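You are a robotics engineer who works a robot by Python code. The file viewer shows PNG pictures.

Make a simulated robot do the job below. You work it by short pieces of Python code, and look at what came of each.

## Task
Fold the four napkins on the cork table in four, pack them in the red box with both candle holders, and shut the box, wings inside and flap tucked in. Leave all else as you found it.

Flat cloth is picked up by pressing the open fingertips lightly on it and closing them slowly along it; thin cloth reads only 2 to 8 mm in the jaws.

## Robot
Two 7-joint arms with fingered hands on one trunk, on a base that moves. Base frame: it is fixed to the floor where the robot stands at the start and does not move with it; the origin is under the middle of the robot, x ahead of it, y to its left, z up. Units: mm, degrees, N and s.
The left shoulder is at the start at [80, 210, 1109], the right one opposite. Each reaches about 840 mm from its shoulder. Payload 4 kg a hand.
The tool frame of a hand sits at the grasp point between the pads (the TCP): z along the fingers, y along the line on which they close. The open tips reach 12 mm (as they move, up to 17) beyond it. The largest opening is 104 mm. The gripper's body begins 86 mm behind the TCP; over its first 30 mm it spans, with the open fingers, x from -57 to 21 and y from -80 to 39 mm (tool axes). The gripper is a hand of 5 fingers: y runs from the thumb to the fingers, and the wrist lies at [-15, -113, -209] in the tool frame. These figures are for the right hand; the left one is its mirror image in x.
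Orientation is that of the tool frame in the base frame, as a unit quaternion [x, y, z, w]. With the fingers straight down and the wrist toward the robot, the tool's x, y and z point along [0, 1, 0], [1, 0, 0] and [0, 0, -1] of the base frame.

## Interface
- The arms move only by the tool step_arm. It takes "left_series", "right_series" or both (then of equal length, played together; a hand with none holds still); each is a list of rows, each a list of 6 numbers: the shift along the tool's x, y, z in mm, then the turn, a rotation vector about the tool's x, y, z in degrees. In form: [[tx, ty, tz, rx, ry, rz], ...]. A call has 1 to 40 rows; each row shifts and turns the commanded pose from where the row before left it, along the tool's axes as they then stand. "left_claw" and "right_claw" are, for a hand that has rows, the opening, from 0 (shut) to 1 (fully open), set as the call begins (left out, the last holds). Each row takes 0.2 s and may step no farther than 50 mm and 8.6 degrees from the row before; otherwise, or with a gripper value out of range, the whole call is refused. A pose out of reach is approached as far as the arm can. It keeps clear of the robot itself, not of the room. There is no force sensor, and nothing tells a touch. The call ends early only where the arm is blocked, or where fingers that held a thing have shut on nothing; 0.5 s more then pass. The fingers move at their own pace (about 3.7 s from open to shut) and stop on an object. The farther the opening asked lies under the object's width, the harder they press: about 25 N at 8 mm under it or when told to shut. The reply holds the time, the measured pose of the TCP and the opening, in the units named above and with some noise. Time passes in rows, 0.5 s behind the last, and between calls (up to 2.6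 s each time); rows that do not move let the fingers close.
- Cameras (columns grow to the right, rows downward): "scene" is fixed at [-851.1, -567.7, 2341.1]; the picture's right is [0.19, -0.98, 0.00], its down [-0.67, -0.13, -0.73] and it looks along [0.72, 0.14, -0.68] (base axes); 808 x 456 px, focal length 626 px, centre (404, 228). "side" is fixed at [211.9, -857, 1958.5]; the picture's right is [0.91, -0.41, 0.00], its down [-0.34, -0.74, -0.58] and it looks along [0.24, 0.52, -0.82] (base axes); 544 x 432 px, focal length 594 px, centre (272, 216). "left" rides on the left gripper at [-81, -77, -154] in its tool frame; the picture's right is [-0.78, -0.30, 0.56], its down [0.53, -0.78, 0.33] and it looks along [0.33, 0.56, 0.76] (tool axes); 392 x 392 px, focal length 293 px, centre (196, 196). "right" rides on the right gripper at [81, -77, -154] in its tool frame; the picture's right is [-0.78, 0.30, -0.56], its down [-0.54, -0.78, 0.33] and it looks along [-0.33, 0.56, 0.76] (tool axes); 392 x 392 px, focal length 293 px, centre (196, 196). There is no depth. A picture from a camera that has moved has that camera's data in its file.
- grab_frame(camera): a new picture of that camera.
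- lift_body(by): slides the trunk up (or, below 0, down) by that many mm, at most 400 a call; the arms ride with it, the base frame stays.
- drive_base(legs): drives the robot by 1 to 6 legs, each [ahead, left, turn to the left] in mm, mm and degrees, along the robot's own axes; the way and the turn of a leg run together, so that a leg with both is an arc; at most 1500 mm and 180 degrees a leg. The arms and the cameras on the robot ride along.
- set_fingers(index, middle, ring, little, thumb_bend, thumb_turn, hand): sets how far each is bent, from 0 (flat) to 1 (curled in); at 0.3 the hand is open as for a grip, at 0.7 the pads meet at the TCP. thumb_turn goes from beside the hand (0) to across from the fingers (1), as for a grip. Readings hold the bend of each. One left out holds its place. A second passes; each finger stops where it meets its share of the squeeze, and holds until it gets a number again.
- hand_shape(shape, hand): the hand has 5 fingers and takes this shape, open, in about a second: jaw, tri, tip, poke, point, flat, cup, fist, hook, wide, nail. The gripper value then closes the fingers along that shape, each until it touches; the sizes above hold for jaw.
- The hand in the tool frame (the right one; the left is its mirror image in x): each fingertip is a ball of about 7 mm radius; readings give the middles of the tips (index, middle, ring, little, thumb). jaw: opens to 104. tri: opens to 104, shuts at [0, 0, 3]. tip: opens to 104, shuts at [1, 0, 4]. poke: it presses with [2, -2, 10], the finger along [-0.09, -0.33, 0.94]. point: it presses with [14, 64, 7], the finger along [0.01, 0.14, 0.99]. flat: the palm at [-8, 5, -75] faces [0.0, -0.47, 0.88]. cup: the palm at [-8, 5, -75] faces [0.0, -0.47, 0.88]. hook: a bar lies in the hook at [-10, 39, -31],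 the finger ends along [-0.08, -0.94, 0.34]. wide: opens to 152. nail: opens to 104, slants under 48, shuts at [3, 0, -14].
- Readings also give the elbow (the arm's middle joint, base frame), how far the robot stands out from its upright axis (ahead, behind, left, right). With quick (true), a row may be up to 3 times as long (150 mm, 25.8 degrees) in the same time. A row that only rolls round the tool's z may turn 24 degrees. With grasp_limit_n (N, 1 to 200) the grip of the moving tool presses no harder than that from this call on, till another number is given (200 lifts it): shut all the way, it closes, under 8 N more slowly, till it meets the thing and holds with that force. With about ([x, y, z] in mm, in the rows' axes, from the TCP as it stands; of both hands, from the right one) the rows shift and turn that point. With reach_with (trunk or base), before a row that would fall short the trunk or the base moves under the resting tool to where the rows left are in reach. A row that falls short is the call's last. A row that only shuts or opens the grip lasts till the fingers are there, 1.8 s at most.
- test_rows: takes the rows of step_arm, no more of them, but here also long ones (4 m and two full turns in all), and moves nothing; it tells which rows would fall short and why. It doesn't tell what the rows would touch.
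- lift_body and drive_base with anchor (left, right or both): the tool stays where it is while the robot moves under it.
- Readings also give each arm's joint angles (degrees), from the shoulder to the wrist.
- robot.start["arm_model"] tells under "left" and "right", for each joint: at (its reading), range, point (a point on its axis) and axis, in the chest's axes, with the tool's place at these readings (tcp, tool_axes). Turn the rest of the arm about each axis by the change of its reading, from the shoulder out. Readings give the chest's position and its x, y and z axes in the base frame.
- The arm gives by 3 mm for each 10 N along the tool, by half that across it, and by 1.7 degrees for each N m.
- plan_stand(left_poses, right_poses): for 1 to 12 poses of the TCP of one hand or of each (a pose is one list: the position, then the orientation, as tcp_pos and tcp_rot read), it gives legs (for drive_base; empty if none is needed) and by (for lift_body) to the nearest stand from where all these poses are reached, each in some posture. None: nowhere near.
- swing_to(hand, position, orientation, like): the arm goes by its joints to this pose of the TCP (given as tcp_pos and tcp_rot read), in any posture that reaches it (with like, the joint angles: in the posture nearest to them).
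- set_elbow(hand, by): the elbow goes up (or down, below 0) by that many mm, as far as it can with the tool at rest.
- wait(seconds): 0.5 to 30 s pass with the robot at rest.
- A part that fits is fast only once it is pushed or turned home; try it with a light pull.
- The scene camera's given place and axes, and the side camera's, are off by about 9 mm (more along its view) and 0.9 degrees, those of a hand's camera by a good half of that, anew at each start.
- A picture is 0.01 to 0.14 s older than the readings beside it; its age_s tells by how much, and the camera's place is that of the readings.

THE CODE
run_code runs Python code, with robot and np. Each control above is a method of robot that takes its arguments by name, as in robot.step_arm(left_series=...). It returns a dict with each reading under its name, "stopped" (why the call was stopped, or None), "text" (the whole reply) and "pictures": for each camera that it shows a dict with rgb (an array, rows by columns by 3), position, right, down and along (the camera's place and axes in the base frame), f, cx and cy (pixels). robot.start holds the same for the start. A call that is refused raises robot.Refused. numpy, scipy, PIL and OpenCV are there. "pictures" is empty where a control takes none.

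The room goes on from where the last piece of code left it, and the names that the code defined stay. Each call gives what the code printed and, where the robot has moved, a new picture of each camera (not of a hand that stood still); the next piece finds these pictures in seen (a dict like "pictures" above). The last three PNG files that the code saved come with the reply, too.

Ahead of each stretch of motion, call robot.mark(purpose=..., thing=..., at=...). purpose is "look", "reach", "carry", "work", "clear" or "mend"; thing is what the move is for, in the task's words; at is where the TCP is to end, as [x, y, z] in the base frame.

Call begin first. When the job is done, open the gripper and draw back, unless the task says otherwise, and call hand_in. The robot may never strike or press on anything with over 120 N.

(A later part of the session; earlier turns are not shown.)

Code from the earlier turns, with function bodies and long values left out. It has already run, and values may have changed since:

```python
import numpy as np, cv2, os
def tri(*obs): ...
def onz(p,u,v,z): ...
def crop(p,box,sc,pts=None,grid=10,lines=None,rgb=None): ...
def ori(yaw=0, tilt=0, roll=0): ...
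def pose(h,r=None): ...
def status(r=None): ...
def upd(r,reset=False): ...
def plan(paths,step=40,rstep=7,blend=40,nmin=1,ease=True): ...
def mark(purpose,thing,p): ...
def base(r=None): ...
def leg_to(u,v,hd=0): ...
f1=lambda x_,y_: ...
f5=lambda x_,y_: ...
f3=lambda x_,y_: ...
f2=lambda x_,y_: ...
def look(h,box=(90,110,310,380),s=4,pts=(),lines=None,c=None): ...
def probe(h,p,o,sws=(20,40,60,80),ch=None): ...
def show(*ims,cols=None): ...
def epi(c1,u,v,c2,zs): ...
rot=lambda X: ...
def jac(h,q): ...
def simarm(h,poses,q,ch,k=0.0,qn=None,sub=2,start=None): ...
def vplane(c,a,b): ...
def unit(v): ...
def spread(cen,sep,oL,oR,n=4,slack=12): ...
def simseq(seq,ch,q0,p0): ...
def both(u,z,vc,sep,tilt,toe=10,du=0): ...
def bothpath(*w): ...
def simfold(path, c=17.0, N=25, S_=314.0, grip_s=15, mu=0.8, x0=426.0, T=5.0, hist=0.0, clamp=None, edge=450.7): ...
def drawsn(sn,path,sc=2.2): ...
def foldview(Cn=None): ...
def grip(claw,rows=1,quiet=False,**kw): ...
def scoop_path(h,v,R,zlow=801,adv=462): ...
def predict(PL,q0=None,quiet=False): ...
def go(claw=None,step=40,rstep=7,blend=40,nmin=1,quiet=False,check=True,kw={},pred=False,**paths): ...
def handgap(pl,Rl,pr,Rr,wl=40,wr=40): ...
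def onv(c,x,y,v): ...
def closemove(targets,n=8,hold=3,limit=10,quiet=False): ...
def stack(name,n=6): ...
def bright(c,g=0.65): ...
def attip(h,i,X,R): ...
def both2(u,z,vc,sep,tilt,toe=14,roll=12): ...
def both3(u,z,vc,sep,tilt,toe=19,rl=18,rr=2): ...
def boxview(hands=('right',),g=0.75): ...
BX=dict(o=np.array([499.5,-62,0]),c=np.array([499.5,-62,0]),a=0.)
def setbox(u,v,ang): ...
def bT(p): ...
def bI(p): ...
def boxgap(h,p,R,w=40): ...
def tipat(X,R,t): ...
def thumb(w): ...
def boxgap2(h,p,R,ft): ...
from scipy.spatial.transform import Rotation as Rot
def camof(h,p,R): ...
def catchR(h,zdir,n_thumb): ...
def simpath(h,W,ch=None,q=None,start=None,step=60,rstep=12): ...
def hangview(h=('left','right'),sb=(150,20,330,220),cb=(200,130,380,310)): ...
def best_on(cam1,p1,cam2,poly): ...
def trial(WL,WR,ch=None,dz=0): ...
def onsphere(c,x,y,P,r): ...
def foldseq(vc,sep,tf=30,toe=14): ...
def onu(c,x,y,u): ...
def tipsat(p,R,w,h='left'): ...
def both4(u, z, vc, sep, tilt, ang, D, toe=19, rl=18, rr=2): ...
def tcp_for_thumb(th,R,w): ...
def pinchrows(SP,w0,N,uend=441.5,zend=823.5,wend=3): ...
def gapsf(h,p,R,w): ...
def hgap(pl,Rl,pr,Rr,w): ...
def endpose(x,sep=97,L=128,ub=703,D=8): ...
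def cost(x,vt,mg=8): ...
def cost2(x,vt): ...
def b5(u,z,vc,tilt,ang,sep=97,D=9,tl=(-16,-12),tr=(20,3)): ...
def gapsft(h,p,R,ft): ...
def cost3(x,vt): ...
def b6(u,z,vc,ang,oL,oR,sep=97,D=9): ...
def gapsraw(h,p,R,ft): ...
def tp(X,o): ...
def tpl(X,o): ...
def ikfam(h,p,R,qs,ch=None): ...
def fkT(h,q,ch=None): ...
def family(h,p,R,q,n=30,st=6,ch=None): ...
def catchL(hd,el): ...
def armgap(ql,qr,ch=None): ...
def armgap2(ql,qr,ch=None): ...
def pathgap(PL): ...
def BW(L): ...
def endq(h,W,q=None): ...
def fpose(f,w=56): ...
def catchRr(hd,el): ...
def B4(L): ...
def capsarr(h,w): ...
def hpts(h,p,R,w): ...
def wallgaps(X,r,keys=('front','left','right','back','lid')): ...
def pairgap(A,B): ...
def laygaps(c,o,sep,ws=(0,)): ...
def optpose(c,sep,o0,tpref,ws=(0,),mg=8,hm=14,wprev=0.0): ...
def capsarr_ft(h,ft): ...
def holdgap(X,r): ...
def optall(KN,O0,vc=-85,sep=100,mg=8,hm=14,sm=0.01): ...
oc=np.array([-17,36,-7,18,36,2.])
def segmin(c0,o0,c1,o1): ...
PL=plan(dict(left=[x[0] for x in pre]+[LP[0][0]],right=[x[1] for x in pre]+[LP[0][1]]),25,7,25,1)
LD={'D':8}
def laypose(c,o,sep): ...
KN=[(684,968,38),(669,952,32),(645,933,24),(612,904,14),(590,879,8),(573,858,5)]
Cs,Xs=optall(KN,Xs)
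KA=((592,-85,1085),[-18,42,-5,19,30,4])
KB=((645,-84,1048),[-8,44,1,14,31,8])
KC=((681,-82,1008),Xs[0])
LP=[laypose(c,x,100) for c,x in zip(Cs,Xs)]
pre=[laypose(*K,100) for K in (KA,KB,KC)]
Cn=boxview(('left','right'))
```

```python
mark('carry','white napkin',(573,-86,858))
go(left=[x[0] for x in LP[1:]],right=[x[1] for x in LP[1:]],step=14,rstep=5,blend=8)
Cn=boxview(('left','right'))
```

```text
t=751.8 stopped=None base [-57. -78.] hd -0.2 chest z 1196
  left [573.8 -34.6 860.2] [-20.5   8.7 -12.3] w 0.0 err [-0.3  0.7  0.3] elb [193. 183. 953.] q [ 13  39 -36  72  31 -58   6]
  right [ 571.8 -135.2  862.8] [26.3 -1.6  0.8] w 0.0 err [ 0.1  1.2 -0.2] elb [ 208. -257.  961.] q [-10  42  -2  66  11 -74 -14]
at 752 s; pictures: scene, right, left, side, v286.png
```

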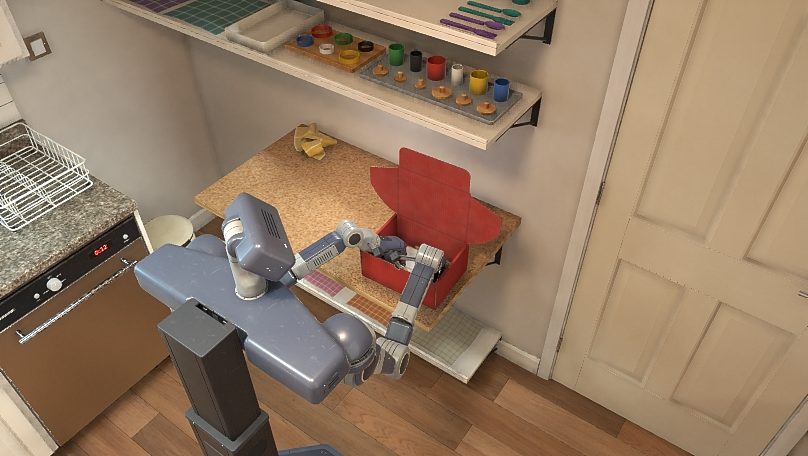

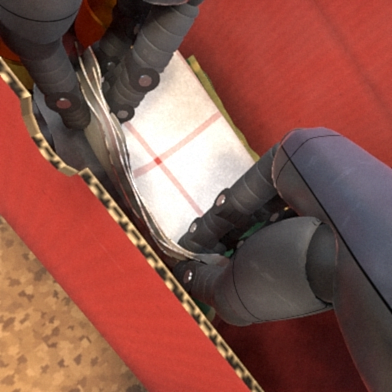

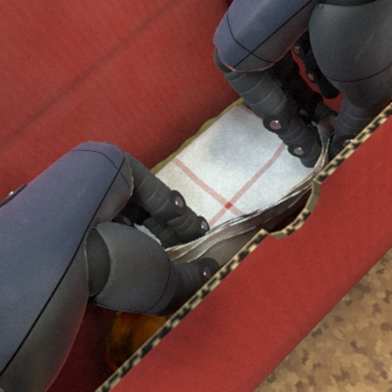

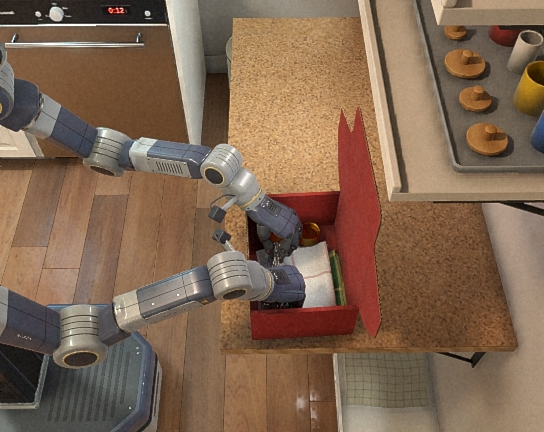

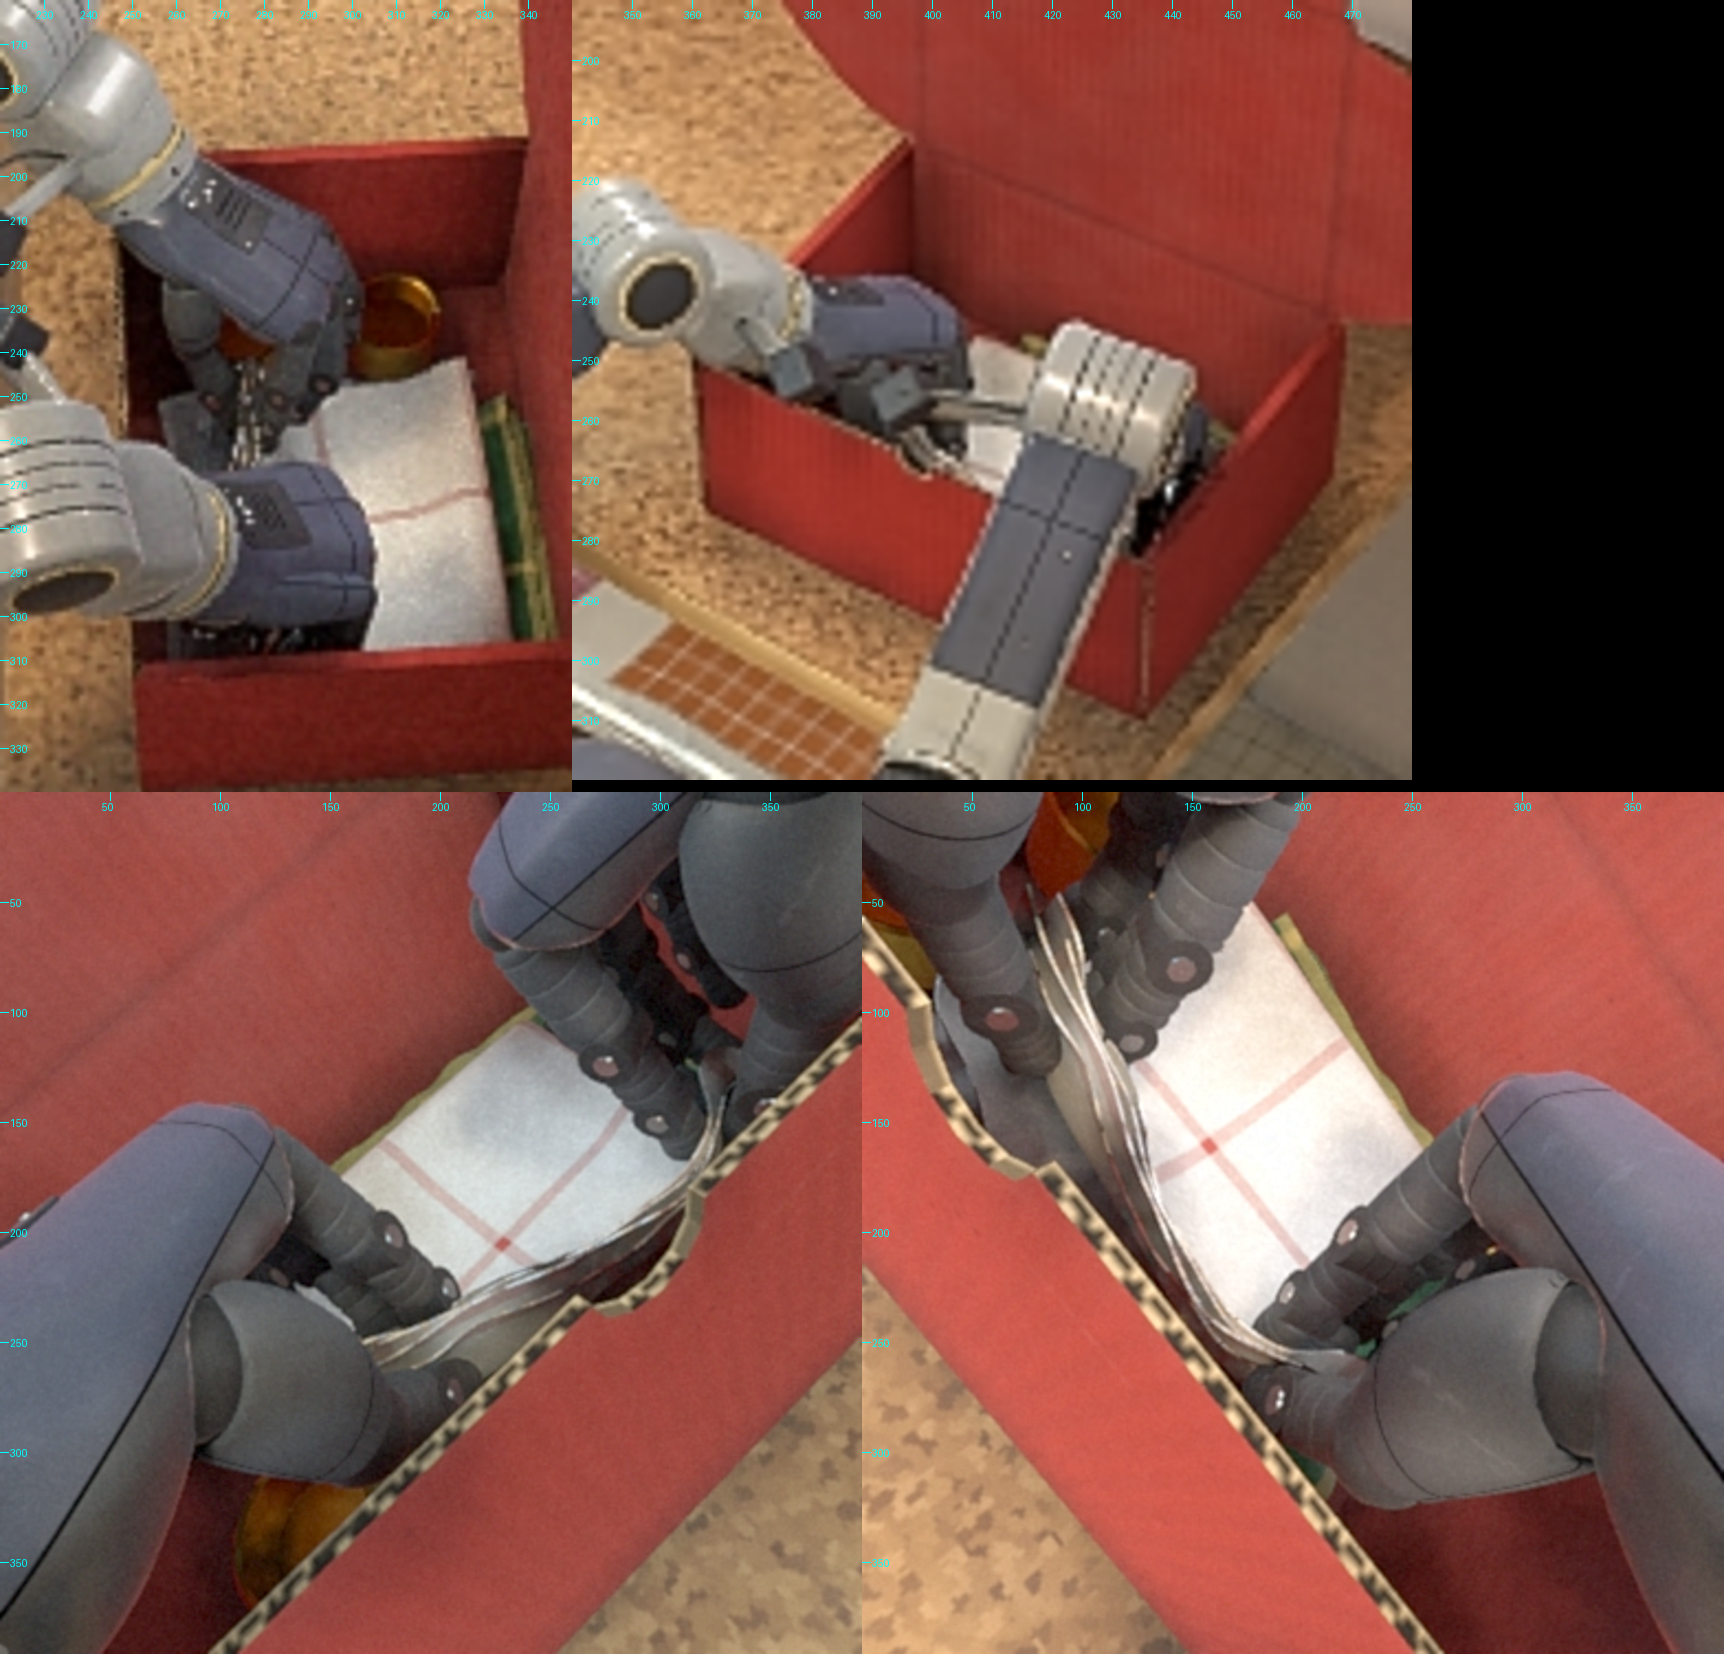

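```python
print(tri((Cn['left'],228.5,206),(Cn['right'],158,161)),tri((Cn['left'],172,158),(Cn['right'],220,113)))
print(tri((Cn['left'],264,222),(Cn['right'],124,170)))
KN2=[(573,858,5),(570,862,2),(562,880,-4),(548,915,-6),(540,965,0)]
for K in KN2:
    c=(K[0],-86,K[1])
    o=optpose(c,100,Xs[-1],K[2],ws=(30,),wprev=0.02);g,hg=laygaps(c,o,100,(30,));print(c,o.round(),g.round(),round(hg),'| same ori',laygaps(c,Xs[-1],100,(30,))[0].round()[[0,5,7]])
```

```text
(array([607.7, -74.1, 832.7]), [0.1, 0.1]) (array([674.1, -67.7, 852.6]), [1.0, 1.0])
(array([553.7, -75.3, 873.8]), [2.7, 2.7])
(573, -86, 858) [-20.   8. -12.  26.  -1.   1.] [  8.  15. 139.  80.  89.   8. 161.   8.  83.  89.] 14 | same ori [8. 8. 9.]
(570, -86, 862) [-19.   5. -12.  28.  -3.   3.] [  8.  20. 138.  82.  89.   8. 162.   8.  84.  89.] 14 | same ori [ 5.  5. 10.]
(562, -86, 880) [-21.   0. -12.  26.  -9.   7.] [  8.  30. 136.  85.  90.   8. 163.  10.  84.  87.] 19 | same ori [-2. -1. 18.]
(548, -86, 915) [-26.  -8. -16.  38. -12.   9.] [  7.  47. 132.  91.  90.   6. 158.  32.  92.  89.] 31 | same ori [-6. -2. 23.]
(540, -86, 965) [-18.   5. -12.  26.   0.   3.] [ 12.  61. 143. 130. 119.  22. 176.  47. 133. 116.] 14 | same ori [11. 23. 47.]
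at 752 s; pictures: none, as the robot has not moved
```

```python
mark('clear','white napkin',(570,-86,862))
X1=np.array([-19,5,-12,28,-3,3.]);P1=laypose((570,-86,861),X1,100)
go(left=[P1[0]],right=[P1[1]],claw={'left':0.29,'right':0.29},nmin=6)
Cn=boxview(('left','right'))
```

```text
t=753.3 stopped=None base [-57. -78.] hd -0.2 chest z 1196
  left [571.3 -34.  863.4] [-18.7   5.1 -11.9] w 28.6 err [0.1 1.1 0.6] elb [203. 181. 960.] q [ 12  41 -36  71  30 -62   8]
  right [ 569.  -135.4  865.9] [27.9 -2.9  2.9] w 30.9 err [ 0.   0.8 -0.2] elb [ 214. -259.  966.] q [ -9  44  -2  65  13 -77 -16]
at 753 s; pictures: scene, right, left, side, v287.png
```

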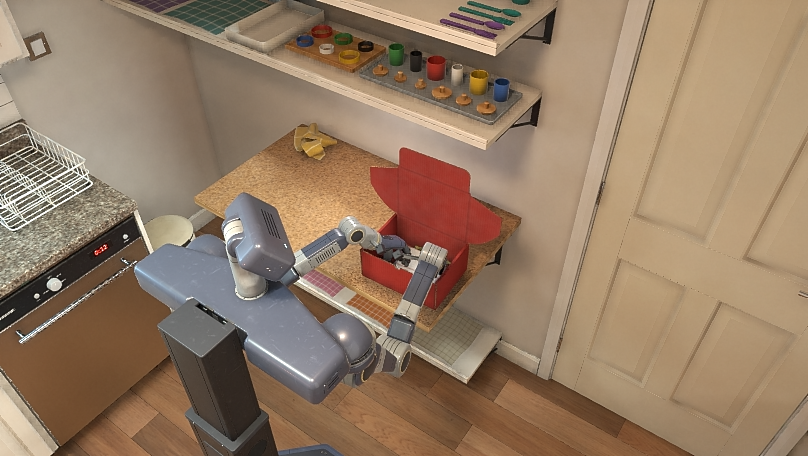

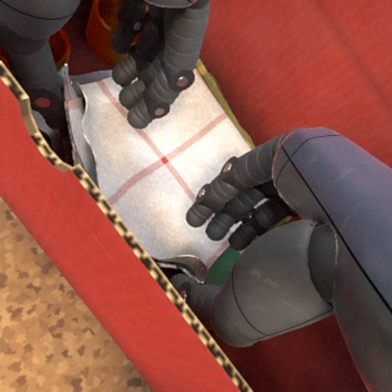

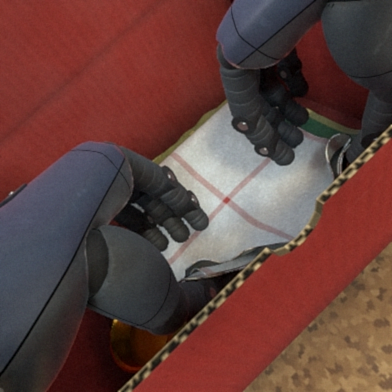

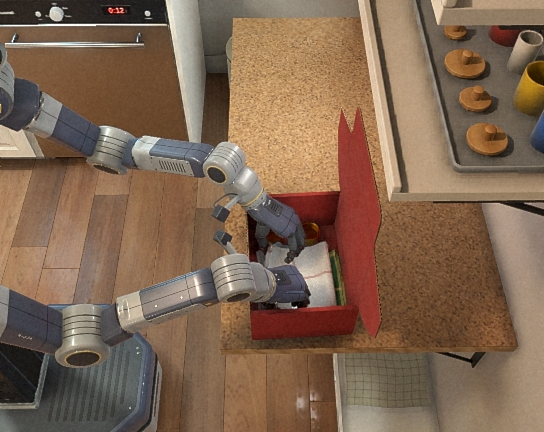

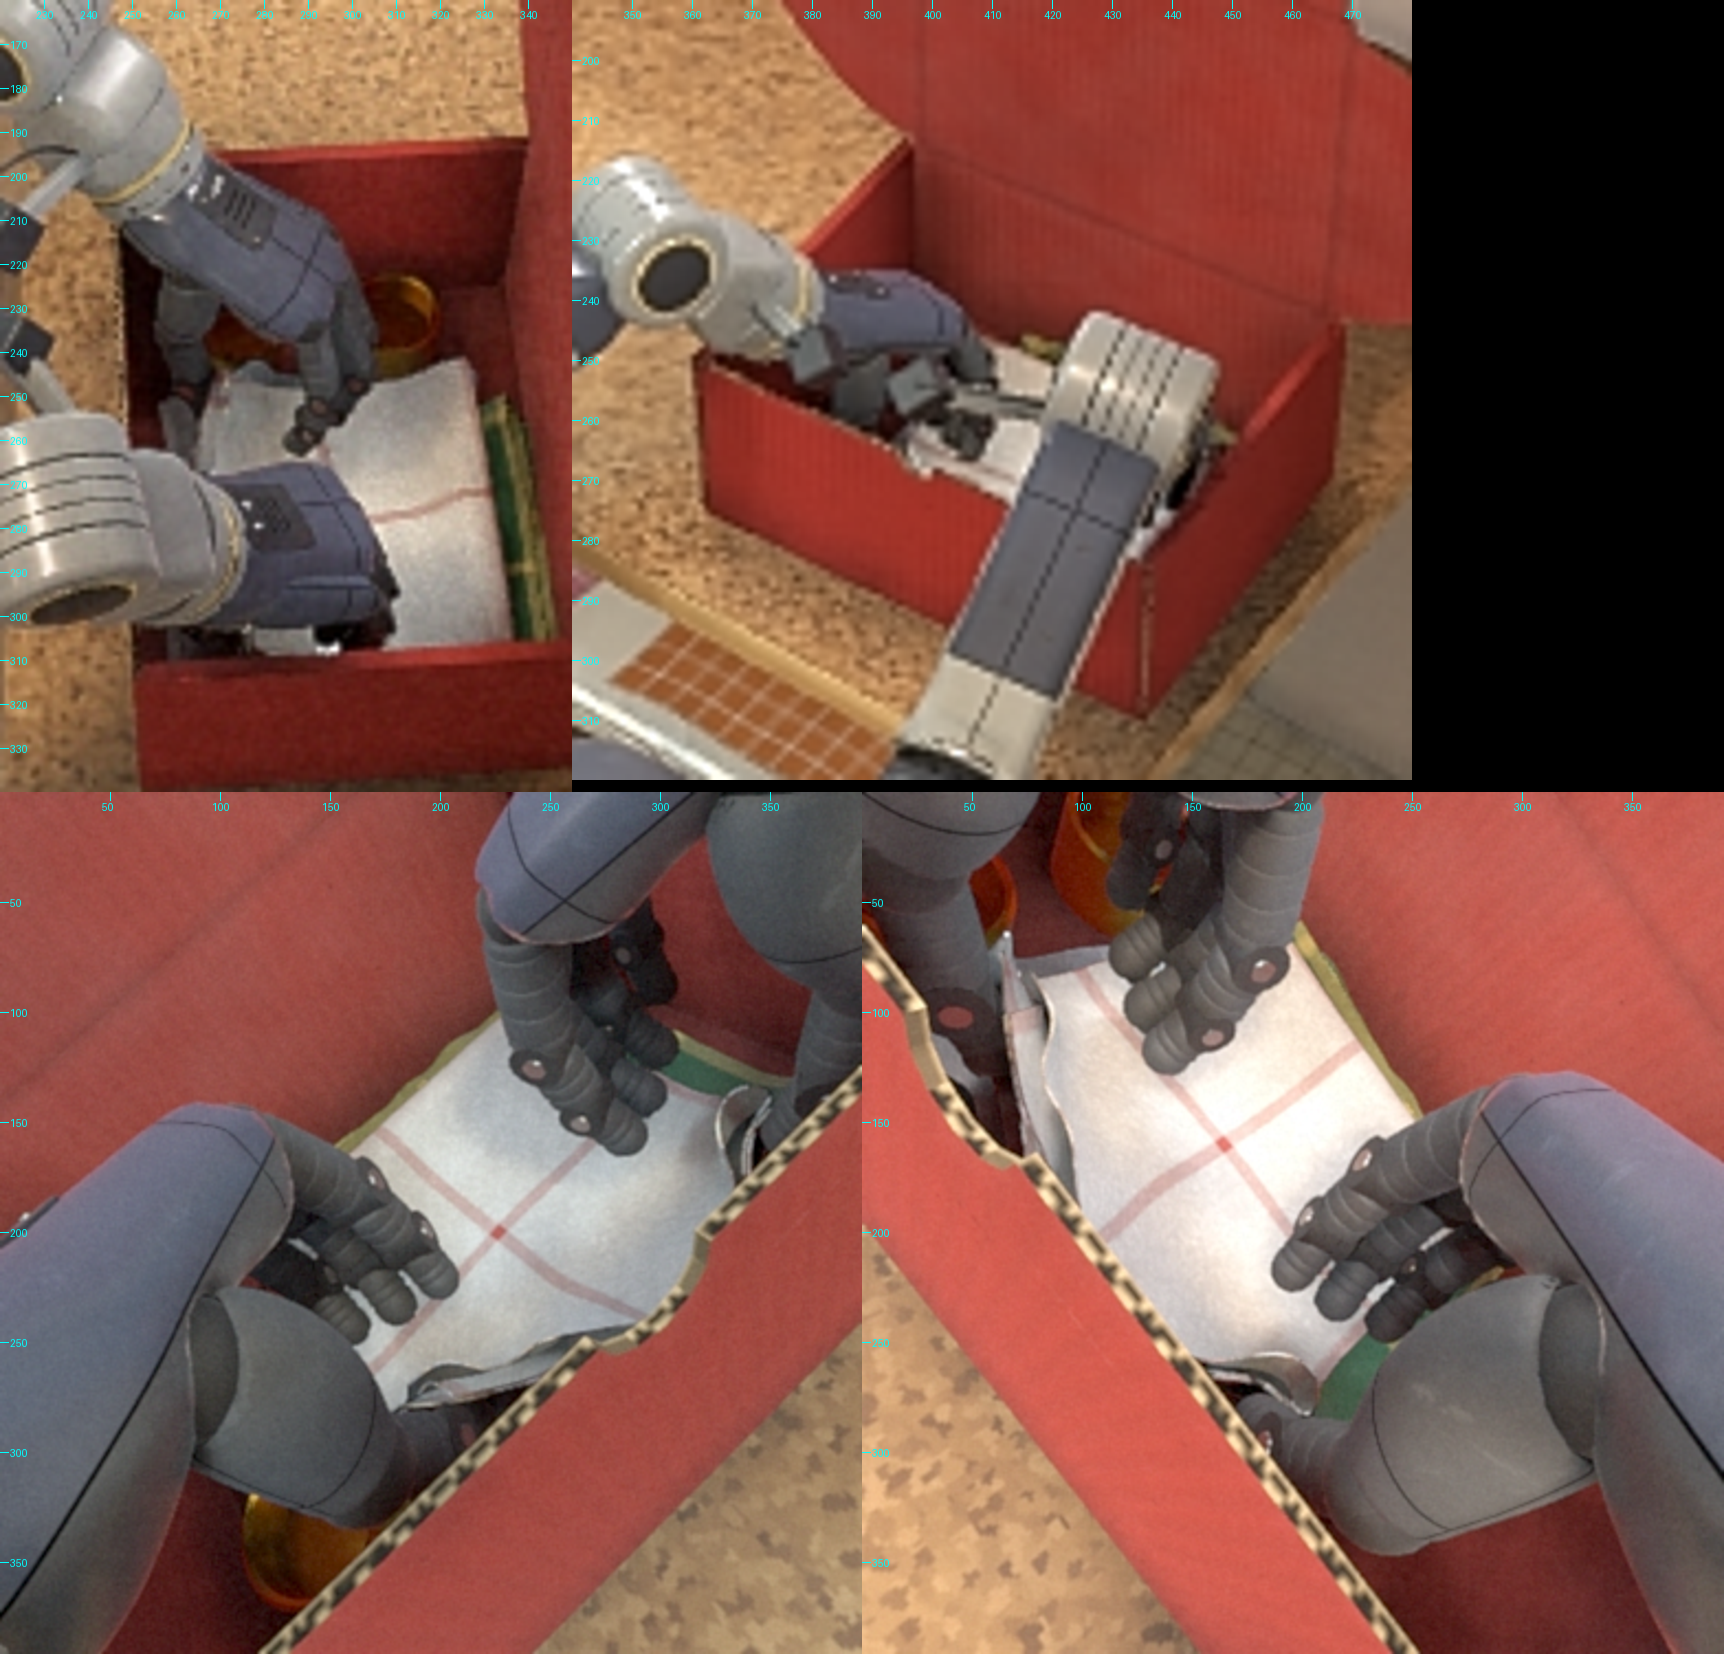

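```python
W=[];o=X1
for u,z,t in [(563,878,-4),(558,905,-6),(555,950,-2)]:
    o=optpose((u,-86,z),100,o,t,ws=(30,),wprev=0.03);g,hg=laygaps((u,-86,z),o,100,(30,));print(u,z,o.round(),g.round()[[0,5,7]],round(hg));W.append(laypose((u,-86,z),o,100))
mark('clear','white napkin',(555,-86,950))
go(left=[x[0] for x in W],right=[x[1] for x in W],step=14,rstep=4,blend=8)
Cn=boxview(('left','right'))
```

```text
563 878 [-18.   0. -11.  28.  -8.   7.] [ 8.  8. 10.] 15
558 905 [-18.  -5. -13.  25.  -7.   8.] [ 8.  9. 20.] 14
555 950 [-17.  -3. -12.  24.  -5.   9.] [14. 18. 30.] 14
t=755.7 stopped=None base [-57. -78.] hd -0.2 chest z 1197
  left [553.4 -34.7 950. ] [-16.6  -3.2 -12.1] w 28.6 err [-0.1  0.6  0.6] elb [ 248.  183. 1003.] q [ 10  53 -35  74  34 -82  16]
  right [ 557.3 -135.6  957.3] [23.6 -4.6  8.4] w 30.9 err [-0.1  0.7 -0.1] elb [ 244. -253.  995.] q [ -9  52   0  71  15 -92  -8]
at 756 s; pictures: scene, right, left, side, v288.png
```

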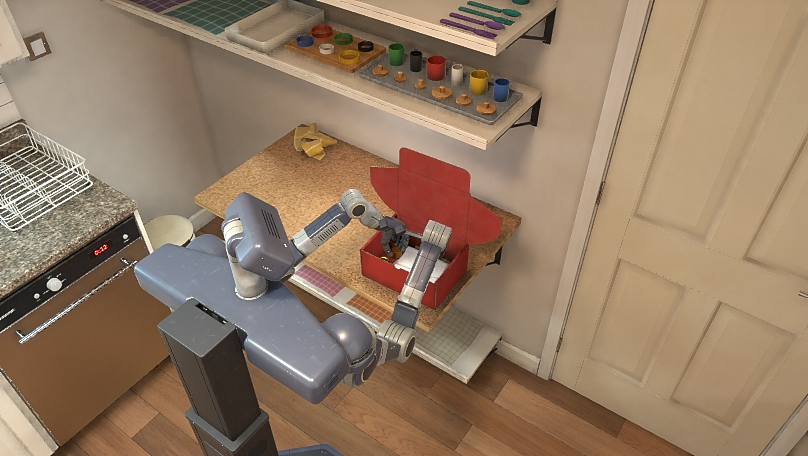

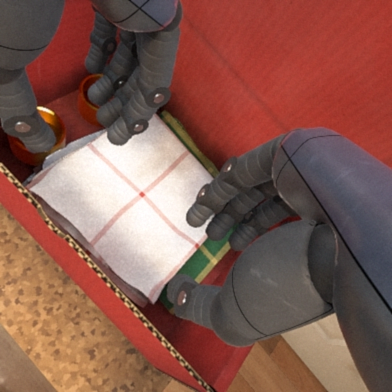

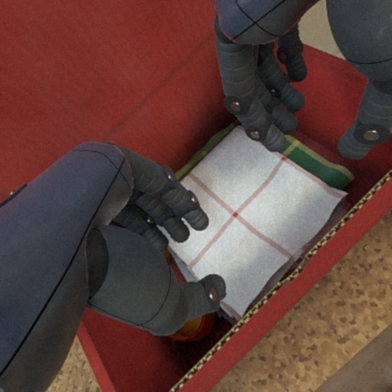

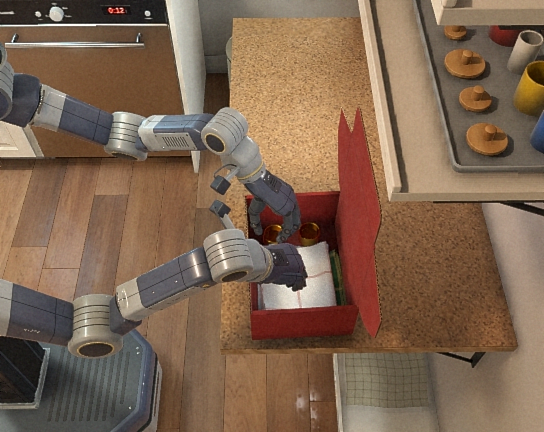

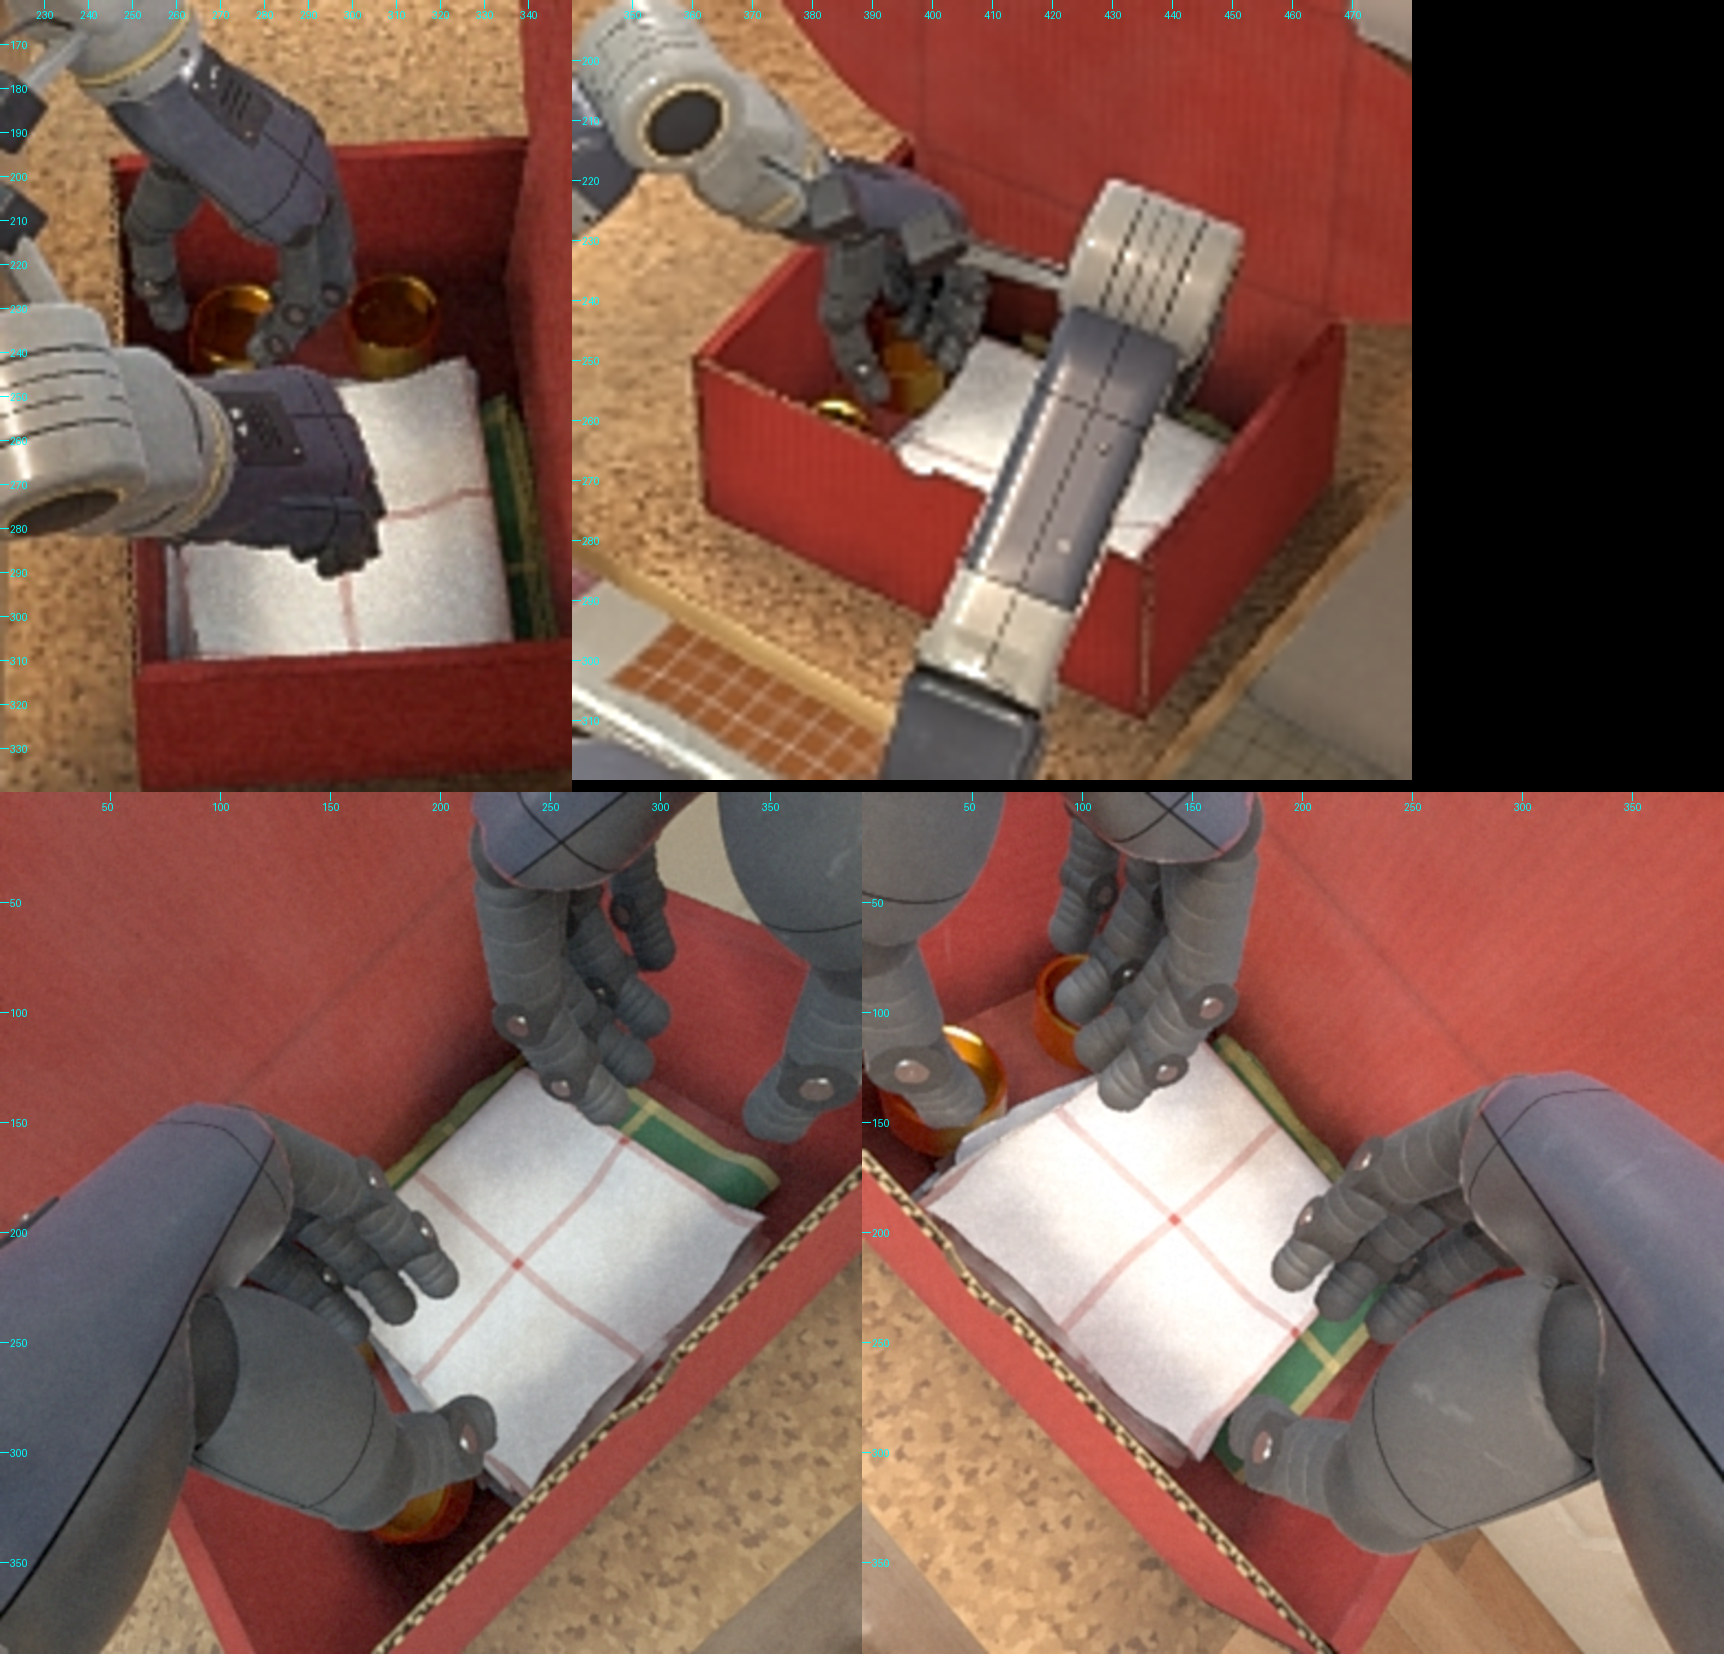

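```python
for nm,a,b in [('FR',(346,192),(153,303)),('FL',(245,314),(31,187)),('cross',(235,214),(142,194)),('back stripe',(190,171),(188,152)),('front stripe',(294,259),(90,244)),('right stripe',(283,158),(197,245)),('left stripe',(189,267),(88,143))]:
    print(nm,tri((Cn['left'],*a),(Cn['right'],*b)))
Sc=stack('scene',6)
show(crop(Sc,(280,110,350,170),14))
```

```text
FR (array([ 542.2, -157.7,  857.7]), [0.7, 0.7])
FL (array([522.8, -22.4, 869.1]), [1.2, 1.2])
cross (array([606.3, -74.4, 840.8]), [0.3, 0.3])
back stripe (array([666.7, -70. , 867. ]), [1.3, 1.3])
front stripe (array([533.4, -84.2, 848.3]), [1.3, 1.3])
right stripe (array([ 612.6, -149.6,  850.3]), [0.3, 0.3])
left stripe (array([594.9,  -2.9, 845. ]), [0.3, 0.3])
at 756 s; pictures: v289.png
```

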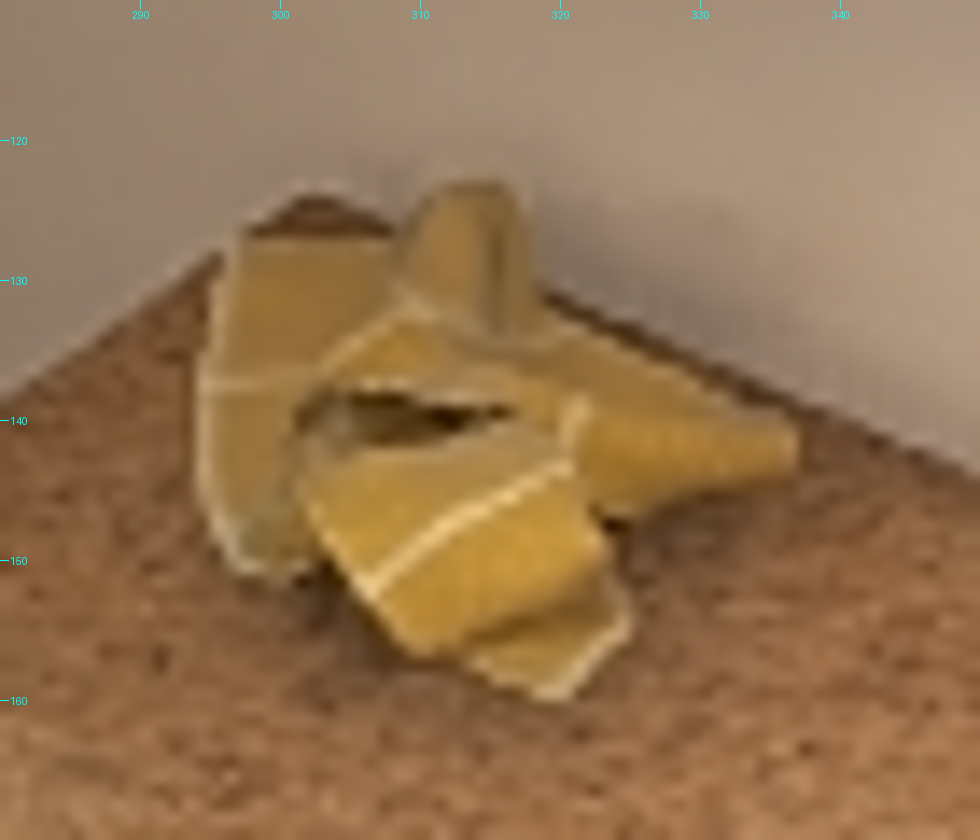

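```python
b0,_=base()
WL=[((548,-20,1015),ori(-14,5,-8)),((b0[0]+500,b0[1]+200,1030),ori(3,18,0))]
WR=[((545,-150,1020),ori(20,5,6)),((b0[0]+400,b0[1]-230,1070),ori(8,25,10))]
PL=plan(dict(left=WL,right=WR));predict(PL);pathgap(PL)
```

```text
pred left q [ 34  34 -41 125   9 -96  21] elb [148. 232. 940.] counter gap 577 table/box gap 199 margins [ 73  70 106  22 131  19 148] max j6 -83 min j2 34
 pred right q [  11   25   24  142   37 -112   -8] elb [ 133. -300.  917.] counter gap 1065 table/box gap 141 margins [ 96  73 123   5 127   3 164] max j6 -93 min j2 25
[4, 12, 41, 79, 118, 157, 195, 234, 264, 278] worst pair (9, 9)
at 756 s; pictures: none, as the robot has not moved
```

```python
WL=[((548,-20,1015),ori(-14,8,-8)),((b0[0]+520,b0[1]+200,1030),ori(3,22,0))]
WR=[((545,-150,1020),ori(20,8,6)),((b0[0]+440,b0[1]-235,1050),ori(10,36,8))]
mark('clear','white napkin',WL[-1][0])
go(left=WL,right=WR,claw={'left':0.25,'right':0.35},pred=True)
mark('reach','yellow napkin',(712,543,1030))
upd(robot.drive_base(legs=[leg_to(192,343,0)]),True);status()
Cn={k:stack(k,4) for k in ('left','scene','side')}
show(look('left',(0,0,392,392),2.4,c=bright(Cn['left'],.7)),crop(Cn['scene'],(240,90,400,250),5.8))
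```

```text
pred left q [ 34  32 -41 123   6 -89  20] elb [140. 226. 933.] counter gap 583 table/box gap 199 margins [ 73  71 106  24 131  25 148] max j6 -83 min j2 32
 pred right q [ 11   7  22 137  42 -81 -18] elb [  44. -283.  897.] counter gap 1065 table/box gap 142 margins [ 96  73 125  10 122  22 154] max j6 -81 min j2 7
t=758.2 stopped=None base [-57. -78.] hd -0.2 chest z 1197
  left [ 461.9  122.1 1030.6] [ 3.1 22.1  0.1] w 25.8 err [-0.7  0.5  0.6] elb [137. 221. 933.] q [ 34  31 -40 123   5 -89  19]
  right [ 383.  -313.1 1050.1] [ 9.8 35.9  8. ] w 35.9 err [0.3 0.3 0.1] elb [  43. -285.  897.] q [ 11   7  21 137  41 -81 -18]
t=761.5 stopped=None base [192. 342.] hd -0.2 chest z 1197
  left [ 711.   545.5 1030.3] [ 3.2 21.9 -0. ] w 25.8 err [0. 0. 0.] elb [386. 644. 933.] q [ 34  32 -40 123   6 -89  19]
  right [ 631.5  109.8 1050.3] [ 9.8 35.8  8. ] w 35.9 err [0. 0. 0.] elb [292. 137. 897.] q [ 11   7  21 137  41 -82 -18]
at 762 s; pictures: scene, right, left, side, v290.png
```

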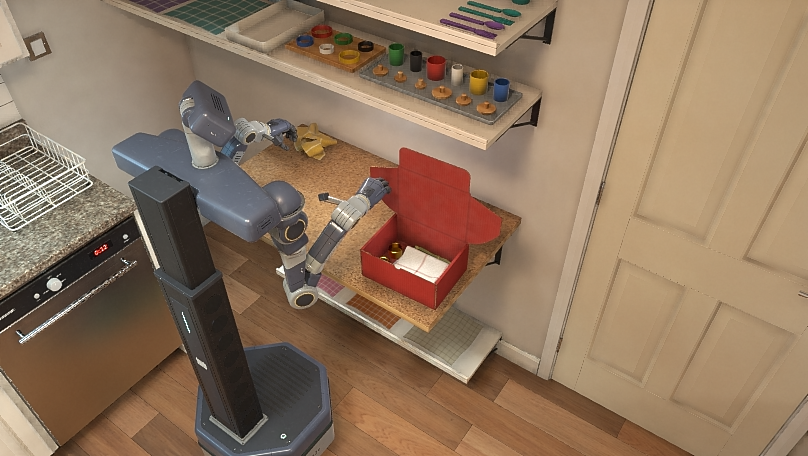

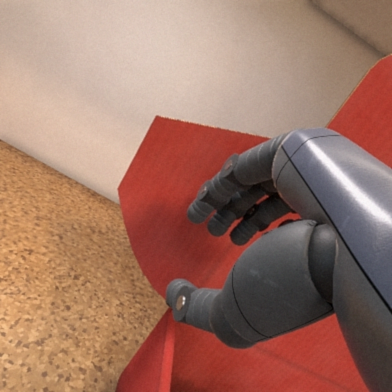

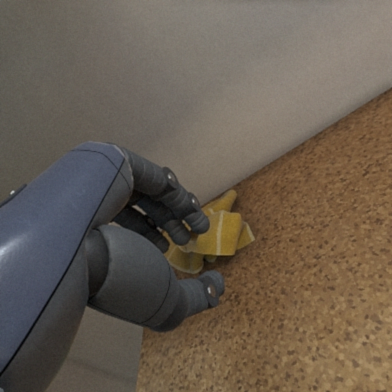

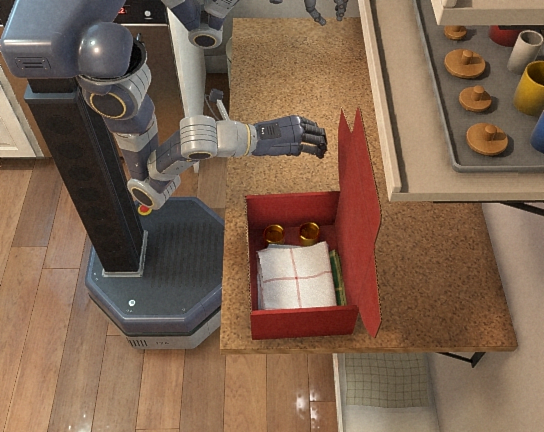

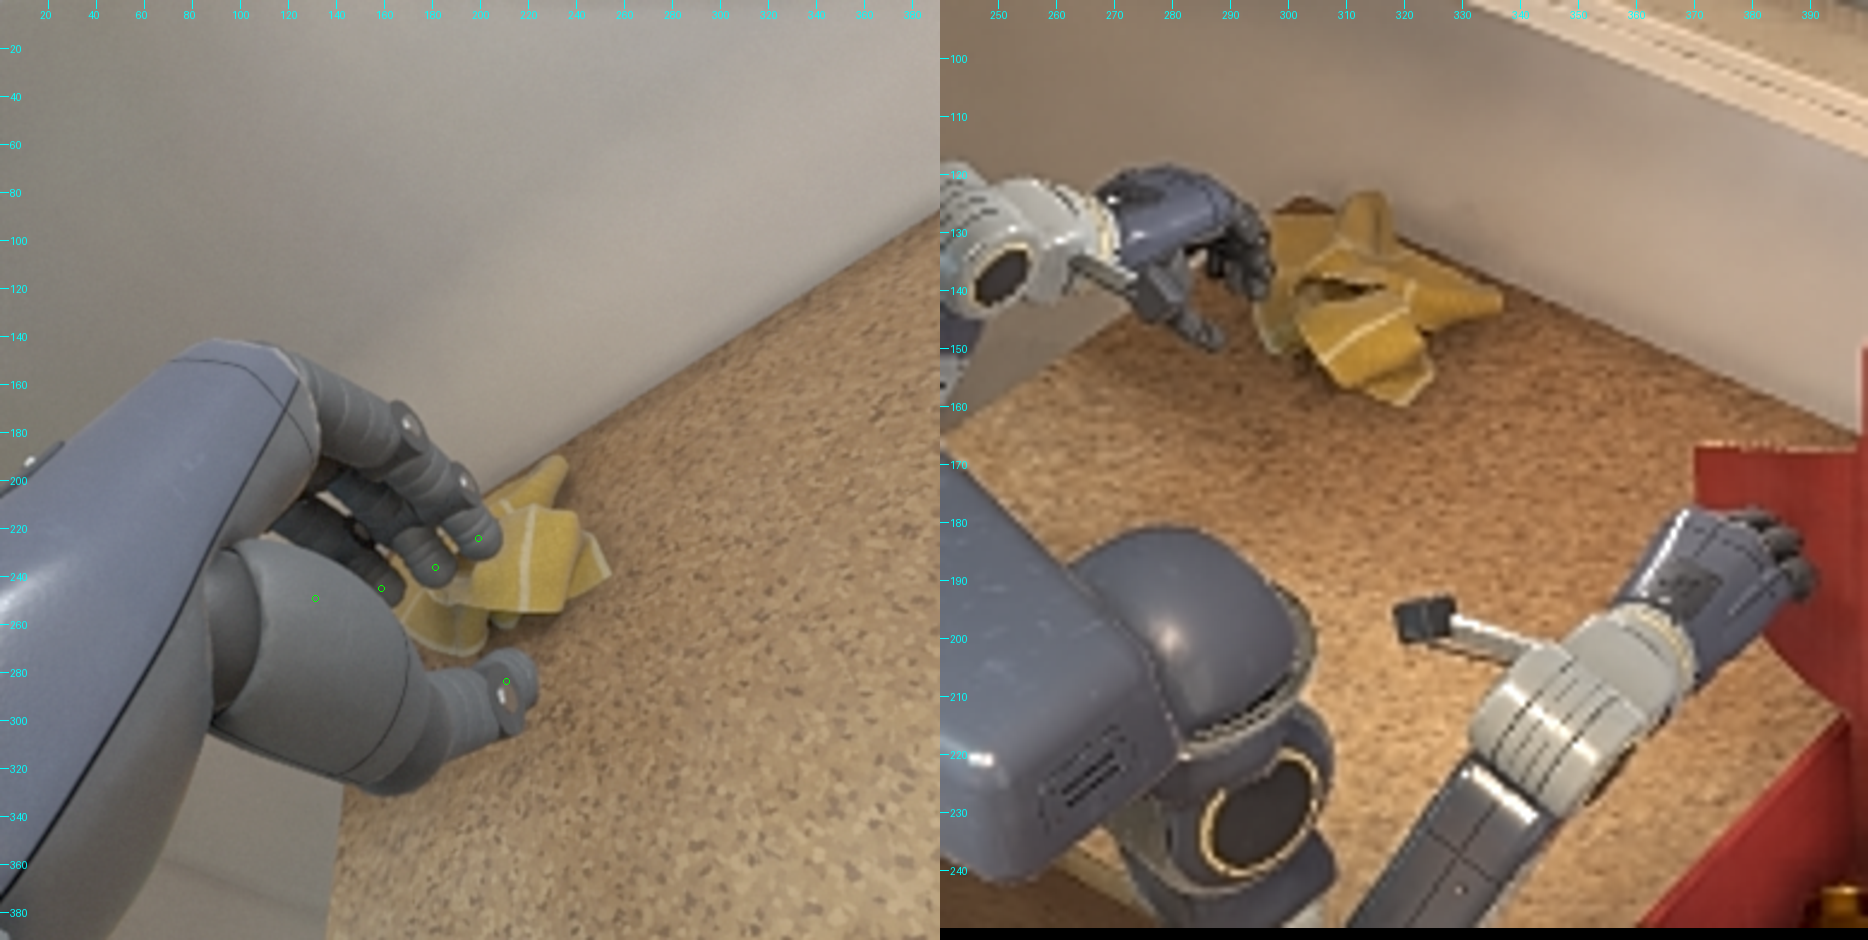

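```python
Y0=Cn
mark('reach','yellow napkin',(850,665,935))
go(left=[((790,615,990),ori(4,14,0)),((850,665,935),ori(5,8,0))],pred=True)
Y1={k:stack(k,5) for k in ('left','scene')}
show(crop(bright(Y0['left'],.7),(150,170,280,300),7),crop(bright(Y1['left'],.7),(100,60,392,352),3.2))
```

```text
pred left q [ 34  48 -33  75  22 -70   6] elb [444. 684. 983.] counter gap 191 table/box gap 58 margins [ 71  76 108  28 142  27 153] max j6 -70 min j2 33
t=763.4 stopped=None base [192. 342.] hd -0.2 chest z 1197
  left [849.9 664.6 935.6] [ 5.   8.  -0.1] w 25.8 err [-0.1 -0.4  0.6] elb [442. 678. 982.] q [ 34  48 -31  75  21 -71   5]
  right [ 630.9  109.7 1050.6] [ 9.8 35.8  8. ] w 35.9 err [-0.6 -0.2  0.3] elb [292. 138. 897.] q [ 11   7  21 137  41 -82 -18]
at 763 s; pictures: scene, left, side, v291.png
```

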